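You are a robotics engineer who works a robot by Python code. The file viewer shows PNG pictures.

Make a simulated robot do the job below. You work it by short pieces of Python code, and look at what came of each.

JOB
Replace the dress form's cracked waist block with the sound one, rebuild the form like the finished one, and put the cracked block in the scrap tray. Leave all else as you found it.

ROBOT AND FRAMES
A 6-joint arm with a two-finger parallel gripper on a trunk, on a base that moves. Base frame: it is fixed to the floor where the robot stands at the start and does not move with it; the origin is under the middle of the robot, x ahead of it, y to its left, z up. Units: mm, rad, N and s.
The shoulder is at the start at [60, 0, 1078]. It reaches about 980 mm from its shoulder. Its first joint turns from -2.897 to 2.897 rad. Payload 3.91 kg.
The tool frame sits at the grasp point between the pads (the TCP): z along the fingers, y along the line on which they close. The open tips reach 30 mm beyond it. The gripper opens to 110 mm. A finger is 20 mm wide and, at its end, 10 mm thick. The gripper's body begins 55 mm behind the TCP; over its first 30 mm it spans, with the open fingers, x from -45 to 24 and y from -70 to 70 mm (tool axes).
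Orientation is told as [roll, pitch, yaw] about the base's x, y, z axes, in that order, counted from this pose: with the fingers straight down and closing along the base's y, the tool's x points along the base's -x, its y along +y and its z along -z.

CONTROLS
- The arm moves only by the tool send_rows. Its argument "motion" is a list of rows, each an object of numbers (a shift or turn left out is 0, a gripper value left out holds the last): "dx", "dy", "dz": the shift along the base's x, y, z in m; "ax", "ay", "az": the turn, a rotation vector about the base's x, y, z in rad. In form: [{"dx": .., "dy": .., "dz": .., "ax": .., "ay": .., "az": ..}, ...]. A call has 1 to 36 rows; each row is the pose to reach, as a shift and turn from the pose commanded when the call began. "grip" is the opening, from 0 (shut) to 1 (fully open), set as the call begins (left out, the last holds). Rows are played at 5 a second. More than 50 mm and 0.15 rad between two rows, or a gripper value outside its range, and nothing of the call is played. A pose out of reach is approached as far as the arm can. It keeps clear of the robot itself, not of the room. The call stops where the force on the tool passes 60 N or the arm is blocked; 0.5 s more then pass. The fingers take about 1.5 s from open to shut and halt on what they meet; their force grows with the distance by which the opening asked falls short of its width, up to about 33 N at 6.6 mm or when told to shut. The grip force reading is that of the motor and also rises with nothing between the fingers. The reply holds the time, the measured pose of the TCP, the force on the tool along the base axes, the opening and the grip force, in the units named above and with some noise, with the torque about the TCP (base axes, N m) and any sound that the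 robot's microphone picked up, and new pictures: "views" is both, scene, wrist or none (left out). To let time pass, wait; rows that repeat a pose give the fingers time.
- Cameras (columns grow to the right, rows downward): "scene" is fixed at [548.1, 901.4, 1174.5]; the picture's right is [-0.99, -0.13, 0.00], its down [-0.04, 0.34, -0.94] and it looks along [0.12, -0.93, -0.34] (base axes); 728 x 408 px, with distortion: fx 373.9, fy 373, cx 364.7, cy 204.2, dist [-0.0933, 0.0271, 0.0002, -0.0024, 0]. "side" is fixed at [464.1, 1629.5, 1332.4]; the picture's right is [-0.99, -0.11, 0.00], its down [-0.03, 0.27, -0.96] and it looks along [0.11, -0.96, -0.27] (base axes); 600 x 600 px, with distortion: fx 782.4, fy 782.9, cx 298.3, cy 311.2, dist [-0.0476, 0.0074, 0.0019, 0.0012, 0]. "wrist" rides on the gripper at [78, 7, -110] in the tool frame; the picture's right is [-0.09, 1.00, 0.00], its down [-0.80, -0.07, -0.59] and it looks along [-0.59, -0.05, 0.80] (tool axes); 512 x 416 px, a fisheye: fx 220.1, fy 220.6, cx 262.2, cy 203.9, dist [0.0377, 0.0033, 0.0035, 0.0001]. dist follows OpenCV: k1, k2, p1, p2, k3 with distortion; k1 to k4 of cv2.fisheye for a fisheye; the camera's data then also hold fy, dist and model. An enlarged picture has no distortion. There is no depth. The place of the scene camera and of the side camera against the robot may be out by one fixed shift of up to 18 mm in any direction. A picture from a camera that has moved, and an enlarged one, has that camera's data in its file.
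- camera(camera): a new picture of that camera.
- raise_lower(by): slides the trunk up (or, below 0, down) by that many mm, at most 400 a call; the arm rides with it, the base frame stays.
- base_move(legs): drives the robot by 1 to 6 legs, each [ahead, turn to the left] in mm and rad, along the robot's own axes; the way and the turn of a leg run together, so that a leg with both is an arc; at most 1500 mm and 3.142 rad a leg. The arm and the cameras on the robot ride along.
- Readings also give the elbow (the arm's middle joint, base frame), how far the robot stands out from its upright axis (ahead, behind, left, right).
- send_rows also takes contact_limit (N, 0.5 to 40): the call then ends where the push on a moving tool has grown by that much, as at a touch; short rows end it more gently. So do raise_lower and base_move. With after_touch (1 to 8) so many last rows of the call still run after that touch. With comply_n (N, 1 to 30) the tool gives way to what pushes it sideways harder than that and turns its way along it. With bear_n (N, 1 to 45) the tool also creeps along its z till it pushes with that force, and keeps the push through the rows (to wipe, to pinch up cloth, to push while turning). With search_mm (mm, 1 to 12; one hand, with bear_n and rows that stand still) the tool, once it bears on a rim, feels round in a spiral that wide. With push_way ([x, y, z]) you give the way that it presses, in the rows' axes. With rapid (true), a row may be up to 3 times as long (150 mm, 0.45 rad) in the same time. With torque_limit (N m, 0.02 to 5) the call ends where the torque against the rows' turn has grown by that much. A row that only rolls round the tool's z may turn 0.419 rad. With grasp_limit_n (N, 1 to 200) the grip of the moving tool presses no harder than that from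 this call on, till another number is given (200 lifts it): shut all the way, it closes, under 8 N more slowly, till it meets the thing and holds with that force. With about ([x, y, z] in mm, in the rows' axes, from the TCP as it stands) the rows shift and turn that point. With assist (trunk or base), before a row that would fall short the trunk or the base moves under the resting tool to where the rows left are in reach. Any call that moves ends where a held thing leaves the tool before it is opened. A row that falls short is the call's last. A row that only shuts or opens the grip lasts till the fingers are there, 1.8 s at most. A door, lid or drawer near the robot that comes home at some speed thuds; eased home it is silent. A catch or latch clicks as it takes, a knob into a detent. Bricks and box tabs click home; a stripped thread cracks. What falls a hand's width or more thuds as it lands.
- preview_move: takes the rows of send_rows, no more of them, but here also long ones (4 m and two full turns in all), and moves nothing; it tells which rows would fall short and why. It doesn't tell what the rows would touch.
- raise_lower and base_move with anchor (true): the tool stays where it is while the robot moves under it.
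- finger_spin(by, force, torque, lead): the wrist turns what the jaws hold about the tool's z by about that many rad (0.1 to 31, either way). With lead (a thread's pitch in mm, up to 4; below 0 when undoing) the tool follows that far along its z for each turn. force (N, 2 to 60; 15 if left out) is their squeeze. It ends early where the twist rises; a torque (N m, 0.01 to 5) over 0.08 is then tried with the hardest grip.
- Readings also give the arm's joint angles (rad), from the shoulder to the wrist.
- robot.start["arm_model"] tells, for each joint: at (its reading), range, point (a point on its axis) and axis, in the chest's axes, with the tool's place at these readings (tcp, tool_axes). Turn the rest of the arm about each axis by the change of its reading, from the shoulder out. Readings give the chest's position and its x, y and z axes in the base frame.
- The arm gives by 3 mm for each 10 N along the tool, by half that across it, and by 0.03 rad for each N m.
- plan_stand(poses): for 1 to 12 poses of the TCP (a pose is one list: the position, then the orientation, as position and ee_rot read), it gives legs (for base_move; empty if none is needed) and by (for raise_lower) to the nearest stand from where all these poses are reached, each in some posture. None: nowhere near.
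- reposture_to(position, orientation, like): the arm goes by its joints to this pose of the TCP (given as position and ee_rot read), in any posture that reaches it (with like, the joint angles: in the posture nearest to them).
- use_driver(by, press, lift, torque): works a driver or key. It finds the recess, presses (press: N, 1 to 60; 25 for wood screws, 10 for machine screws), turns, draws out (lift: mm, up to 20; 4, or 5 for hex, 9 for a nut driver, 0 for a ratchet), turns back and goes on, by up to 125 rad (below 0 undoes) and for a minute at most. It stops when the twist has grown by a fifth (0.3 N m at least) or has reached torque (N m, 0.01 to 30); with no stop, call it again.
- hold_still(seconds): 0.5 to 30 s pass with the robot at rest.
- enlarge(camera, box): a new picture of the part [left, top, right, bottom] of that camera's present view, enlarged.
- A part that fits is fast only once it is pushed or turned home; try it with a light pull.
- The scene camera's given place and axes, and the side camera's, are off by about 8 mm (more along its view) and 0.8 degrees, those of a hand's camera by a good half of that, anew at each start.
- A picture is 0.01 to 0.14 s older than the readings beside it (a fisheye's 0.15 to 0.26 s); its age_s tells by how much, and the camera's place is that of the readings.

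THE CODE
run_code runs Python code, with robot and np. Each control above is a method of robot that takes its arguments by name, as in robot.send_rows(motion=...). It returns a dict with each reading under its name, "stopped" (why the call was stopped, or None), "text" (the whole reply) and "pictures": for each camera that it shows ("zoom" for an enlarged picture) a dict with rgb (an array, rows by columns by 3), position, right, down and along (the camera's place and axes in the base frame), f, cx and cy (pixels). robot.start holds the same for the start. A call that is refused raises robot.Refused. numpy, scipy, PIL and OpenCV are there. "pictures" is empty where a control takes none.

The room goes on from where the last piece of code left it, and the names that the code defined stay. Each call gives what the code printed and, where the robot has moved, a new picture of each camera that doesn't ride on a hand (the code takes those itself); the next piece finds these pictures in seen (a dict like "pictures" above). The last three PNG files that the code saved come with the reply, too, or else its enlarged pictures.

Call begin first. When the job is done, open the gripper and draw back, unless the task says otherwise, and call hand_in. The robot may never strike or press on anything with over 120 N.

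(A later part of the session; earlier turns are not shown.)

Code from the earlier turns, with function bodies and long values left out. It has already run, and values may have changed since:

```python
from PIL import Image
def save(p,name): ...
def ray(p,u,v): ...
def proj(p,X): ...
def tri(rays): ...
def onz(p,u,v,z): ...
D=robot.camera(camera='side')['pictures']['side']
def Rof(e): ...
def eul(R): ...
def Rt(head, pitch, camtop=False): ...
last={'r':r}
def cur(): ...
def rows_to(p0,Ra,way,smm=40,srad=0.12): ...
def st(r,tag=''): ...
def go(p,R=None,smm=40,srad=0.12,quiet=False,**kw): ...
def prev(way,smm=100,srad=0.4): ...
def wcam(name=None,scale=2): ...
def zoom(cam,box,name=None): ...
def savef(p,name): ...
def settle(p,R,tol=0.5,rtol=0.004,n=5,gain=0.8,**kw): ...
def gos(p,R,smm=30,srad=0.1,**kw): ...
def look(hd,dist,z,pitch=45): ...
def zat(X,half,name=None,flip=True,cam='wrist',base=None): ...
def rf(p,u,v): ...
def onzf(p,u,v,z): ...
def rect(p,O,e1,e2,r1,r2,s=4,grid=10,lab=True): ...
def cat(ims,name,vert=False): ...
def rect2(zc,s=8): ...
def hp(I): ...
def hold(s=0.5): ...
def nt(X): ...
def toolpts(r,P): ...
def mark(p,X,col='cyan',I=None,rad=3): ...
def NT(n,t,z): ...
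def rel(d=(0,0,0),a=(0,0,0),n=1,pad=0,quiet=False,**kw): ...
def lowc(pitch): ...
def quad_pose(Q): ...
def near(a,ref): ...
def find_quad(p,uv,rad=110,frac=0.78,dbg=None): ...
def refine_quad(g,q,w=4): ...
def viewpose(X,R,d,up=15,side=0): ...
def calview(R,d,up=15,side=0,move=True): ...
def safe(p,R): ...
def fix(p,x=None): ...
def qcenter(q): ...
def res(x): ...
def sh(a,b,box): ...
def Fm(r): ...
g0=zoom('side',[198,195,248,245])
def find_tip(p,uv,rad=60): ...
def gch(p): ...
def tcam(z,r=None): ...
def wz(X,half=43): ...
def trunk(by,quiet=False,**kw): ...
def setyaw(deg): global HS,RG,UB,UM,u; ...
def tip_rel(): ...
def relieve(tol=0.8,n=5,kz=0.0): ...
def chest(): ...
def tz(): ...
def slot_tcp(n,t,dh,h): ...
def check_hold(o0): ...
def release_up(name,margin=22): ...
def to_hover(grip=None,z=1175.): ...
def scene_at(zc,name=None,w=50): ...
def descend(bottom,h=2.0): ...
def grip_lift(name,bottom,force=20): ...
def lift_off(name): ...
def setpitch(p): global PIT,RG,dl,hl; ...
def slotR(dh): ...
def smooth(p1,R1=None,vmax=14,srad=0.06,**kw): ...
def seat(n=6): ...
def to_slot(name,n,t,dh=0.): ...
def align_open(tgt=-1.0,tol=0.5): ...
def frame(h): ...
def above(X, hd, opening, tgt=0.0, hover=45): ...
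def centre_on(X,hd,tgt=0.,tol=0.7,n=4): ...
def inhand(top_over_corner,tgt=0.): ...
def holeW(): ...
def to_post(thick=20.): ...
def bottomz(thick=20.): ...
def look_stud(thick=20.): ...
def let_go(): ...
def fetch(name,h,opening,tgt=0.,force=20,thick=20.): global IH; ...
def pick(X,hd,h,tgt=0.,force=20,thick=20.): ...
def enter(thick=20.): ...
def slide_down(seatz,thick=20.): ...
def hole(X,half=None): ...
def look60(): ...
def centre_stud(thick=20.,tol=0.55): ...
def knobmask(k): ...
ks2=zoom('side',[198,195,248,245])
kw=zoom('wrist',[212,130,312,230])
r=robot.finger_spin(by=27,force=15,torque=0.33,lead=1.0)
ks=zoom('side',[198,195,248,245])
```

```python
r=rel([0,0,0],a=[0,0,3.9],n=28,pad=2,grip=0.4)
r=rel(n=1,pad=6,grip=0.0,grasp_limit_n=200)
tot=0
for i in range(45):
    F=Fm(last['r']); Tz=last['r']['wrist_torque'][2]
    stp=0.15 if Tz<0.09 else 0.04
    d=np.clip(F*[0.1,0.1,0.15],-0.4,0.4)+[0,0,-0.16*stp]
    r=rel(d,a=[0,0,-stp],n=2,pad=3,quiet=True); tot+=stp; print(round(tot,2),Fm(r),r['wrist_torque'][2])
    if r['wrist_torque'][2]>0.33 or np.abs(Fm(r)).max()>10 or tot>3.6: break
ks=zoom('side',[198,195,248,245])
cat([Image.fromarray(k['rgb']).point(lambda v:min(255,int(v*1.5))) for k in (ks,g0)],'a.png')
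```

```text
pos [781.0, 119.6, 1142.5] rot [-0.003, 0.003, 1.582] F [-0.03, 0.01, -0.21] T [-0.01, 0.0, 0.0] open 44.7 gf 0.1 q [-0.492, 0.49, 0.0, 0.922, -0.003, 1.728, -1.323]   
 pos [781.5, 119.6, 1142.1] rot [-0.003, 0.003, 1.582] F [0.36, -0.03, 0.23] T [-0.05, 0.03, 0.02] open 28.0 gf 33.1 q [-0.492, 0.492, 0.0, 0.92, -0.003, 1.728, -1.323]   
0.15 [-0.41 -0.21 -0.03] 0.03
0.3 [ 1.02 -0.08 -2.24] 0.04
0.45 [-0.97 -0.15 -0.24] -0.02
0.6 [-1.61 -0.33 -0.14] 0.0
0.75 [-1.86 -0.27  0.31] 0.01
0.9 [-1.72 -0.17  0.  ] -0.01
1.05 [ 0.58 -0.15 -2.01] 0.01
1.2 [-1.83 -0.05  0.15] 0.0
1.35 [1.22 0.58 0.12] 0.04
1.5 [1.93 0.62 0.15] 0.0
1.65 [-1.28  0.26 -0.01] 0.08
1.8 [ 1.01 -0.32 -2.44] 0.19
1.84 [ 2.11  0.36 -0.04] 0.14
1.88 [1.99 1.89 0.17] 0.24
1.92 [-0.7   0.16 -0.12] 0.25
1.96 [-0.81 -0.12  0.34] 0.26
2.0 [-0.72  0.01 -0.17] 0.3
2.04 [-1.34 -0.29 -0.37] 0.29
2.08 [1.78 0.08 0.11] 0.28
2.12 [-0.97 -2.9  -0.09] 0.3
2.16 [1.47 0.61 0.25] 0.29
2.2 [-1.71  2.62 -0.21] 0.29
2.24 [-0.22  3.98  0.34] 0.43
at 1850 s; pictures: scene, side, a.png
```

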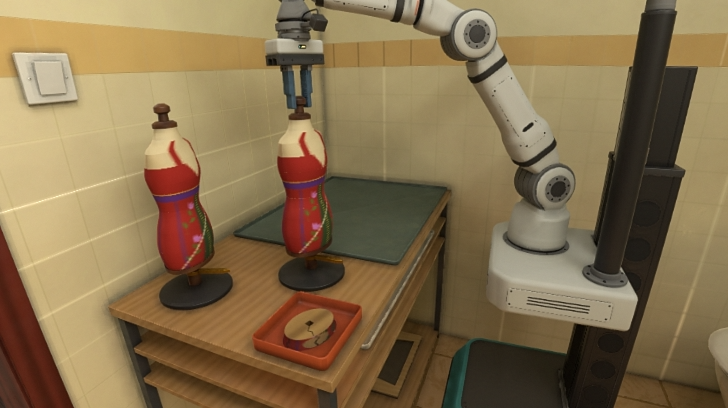

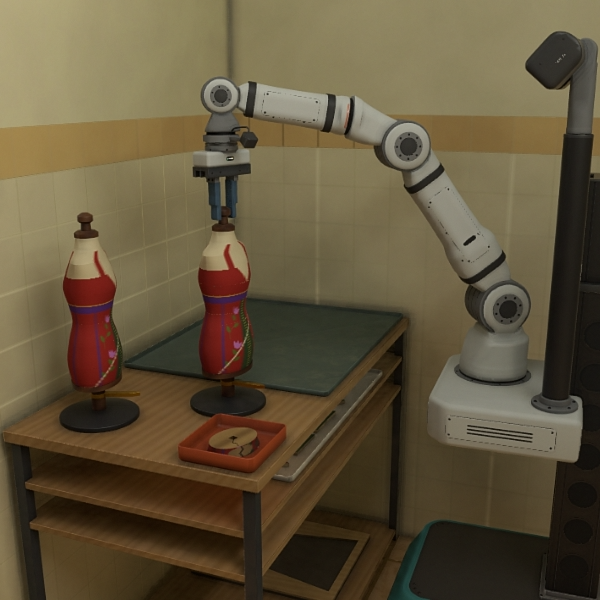

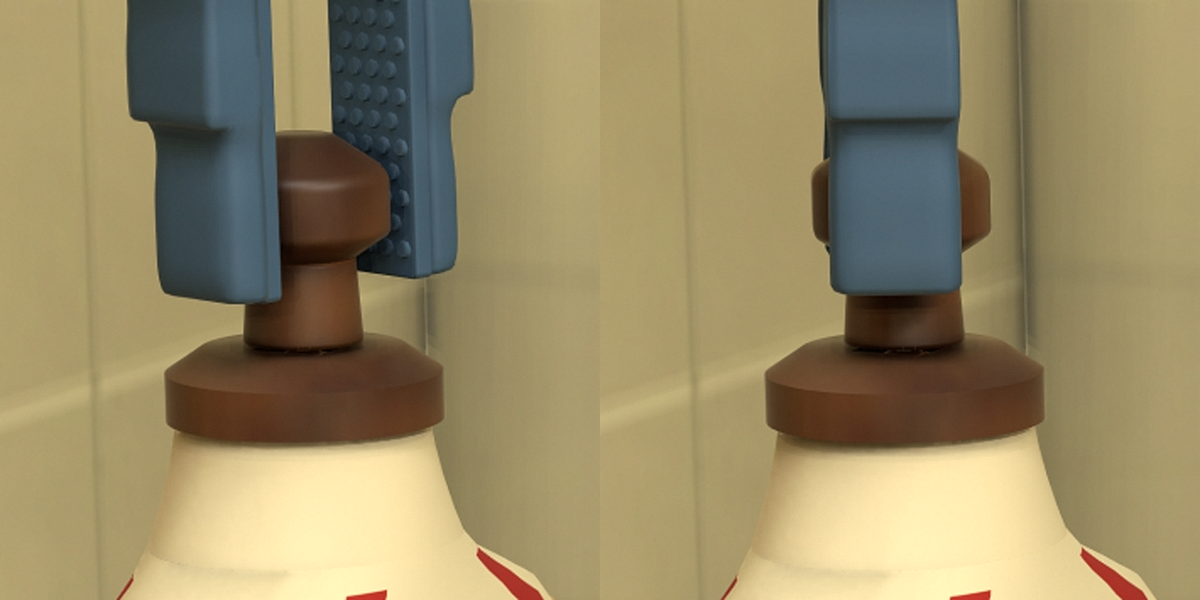

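```python
rel(n=1,pad=3,grip=0.6)
trunk(90,contact_limit=4); trunk(70)
go([600,200,1250],Rt(-0.27,80),quiet=True,smm=25,grip=1.0)
go([590,205,1060],Rt(-0.27,40),quiet=True,smm=25); hold()
za=zoom('wrist',[180,60,350,270]); savef(za,'a.png')
zoom('side',[40,190,300,480],'b.png')
zoom('scene',[120,85,390,380],'c.png')
```

```text
pos [780.8, 119.8, 1143.8] rot [-0.007, 0.003, -0.656] F [-0.17, 0.94, -0.45] T [-0.02, 0.01, -0.01] open 66.0 gf 0.1 q [-0.49, 0.496, 0.0, 0.909, -0.002, 1.744, 0.913]   
trunk 1003.5 pos [780.5, 120.1, 1232.7] rot [-0.007, 0.003, -0.656] F [-0.2, 0.3, 0.2] T [0.0, -0.04, 0.03] open 66.0 gf 0.0 q [-0.49, 0.497, 0.0, 0.906, -0.002, 1.749, 0.913]   
trunk 1076.0 pos [779.9, 120.0, 1302.6] rot [-0.009, 0.005, -0.656] F [-1.3, 0.4, -0.8] T [0.02, 0.04, 0.0] open 66.0 gf 0.0 q [-0.49, 0.494, 0.0, 0.913, -0.002, 1.744, 0.913]
at 1864 s; pictures: scene, side, a.png, b.png, c.png
```

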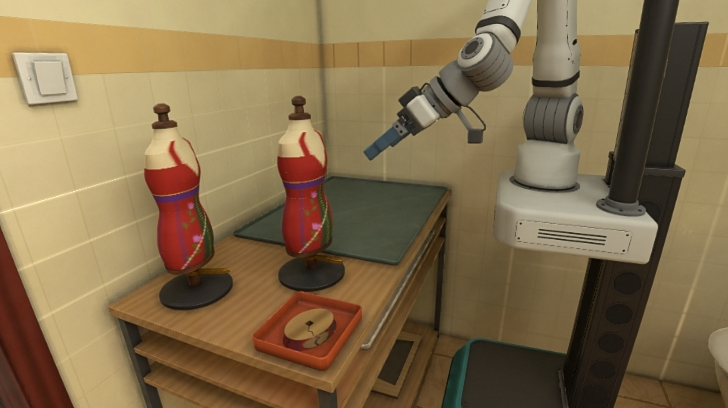

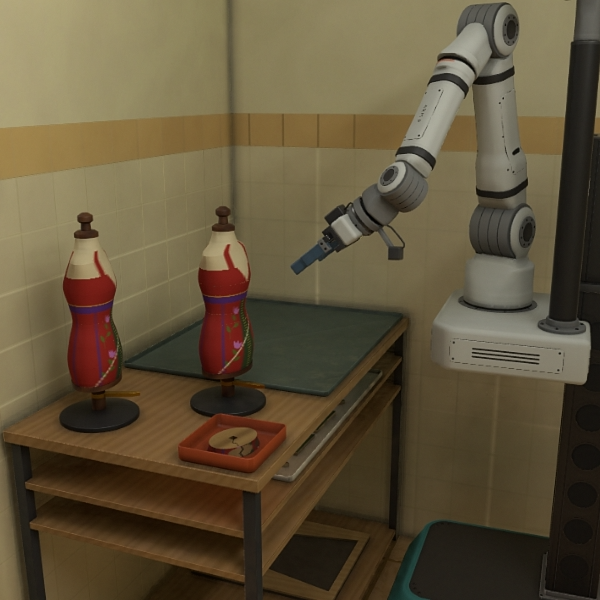

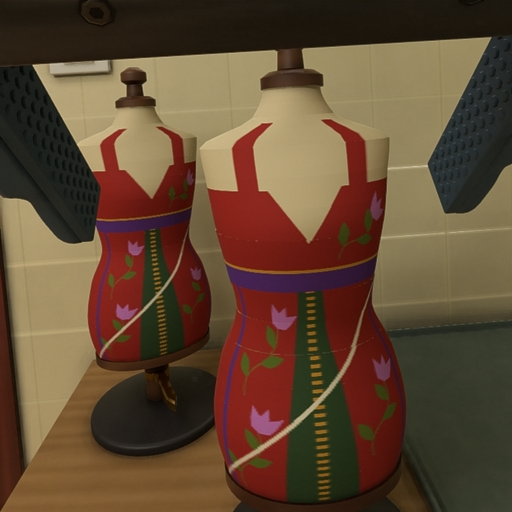

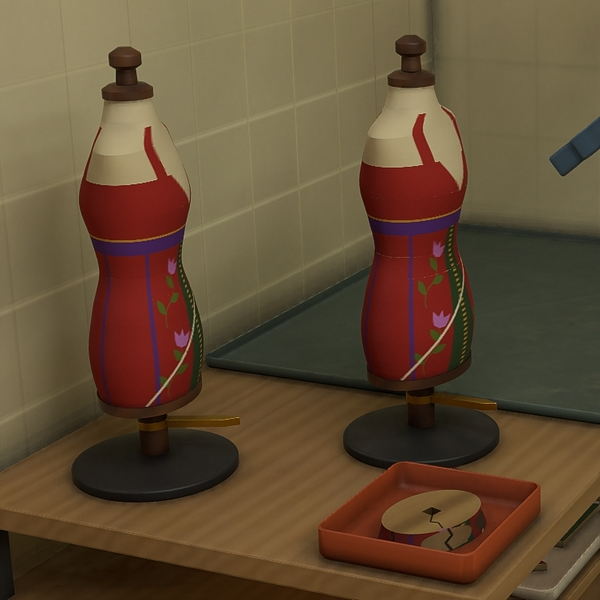

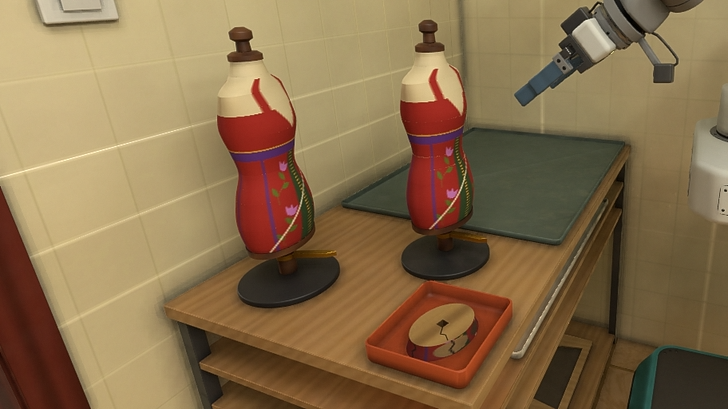

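```python
go([560,-100,1200],Rt(-0.25,90),quiet=True,smm=25); st(hold(1))
D2=robot.camera(camera='side')['pictures']['side']
for n,b in {'finished form':(55,205,145,435),'stand':(188,380,270,418),'tray':(175,445,260,478),'mat':(290,370,370,400)}.items(): print(n,sh(D,D2,b))
```

```text
pos [561.7, -101.7, 1198.9] rot [0.006, -0.002, -0.252] F [0.11, 0.07, -0.31] T [0.0, -0.01, -0.01] open 109.7 gf 0.0 q [-0.017, -0.129, 0.0, 2.0, 0.005, 1.271, 0.035]   
finished form [-0.01  0.01]
stand [0.07 0.01]
tray [ 0.02 -0.05]
mat [-0.02 -0.06]
at 1868 s; pictures: scene, side
```

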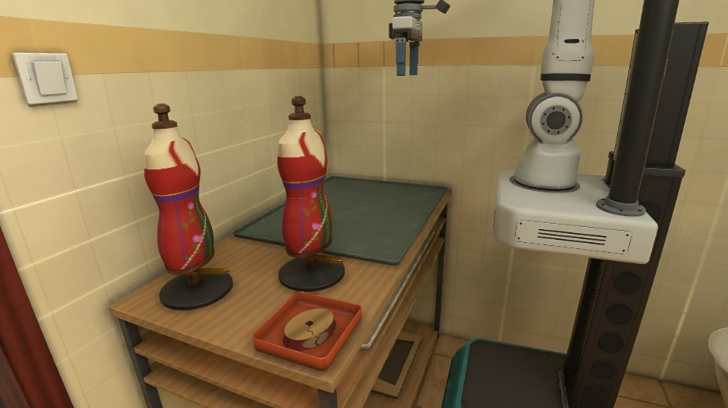

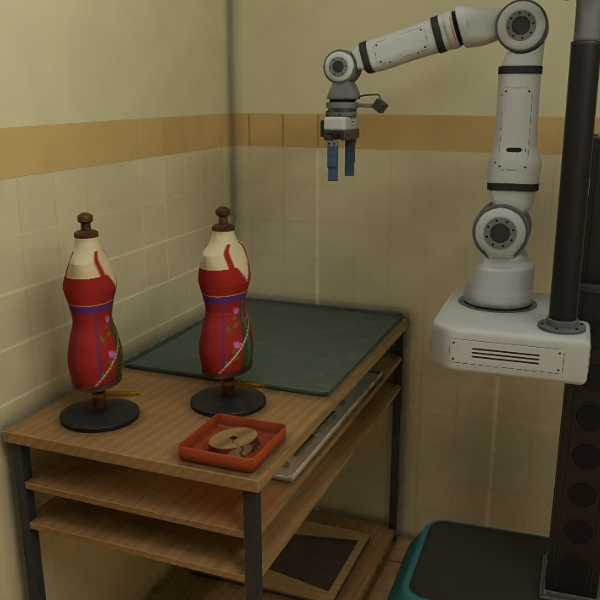

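Request:
hand_in()

```text
Handed in.
```

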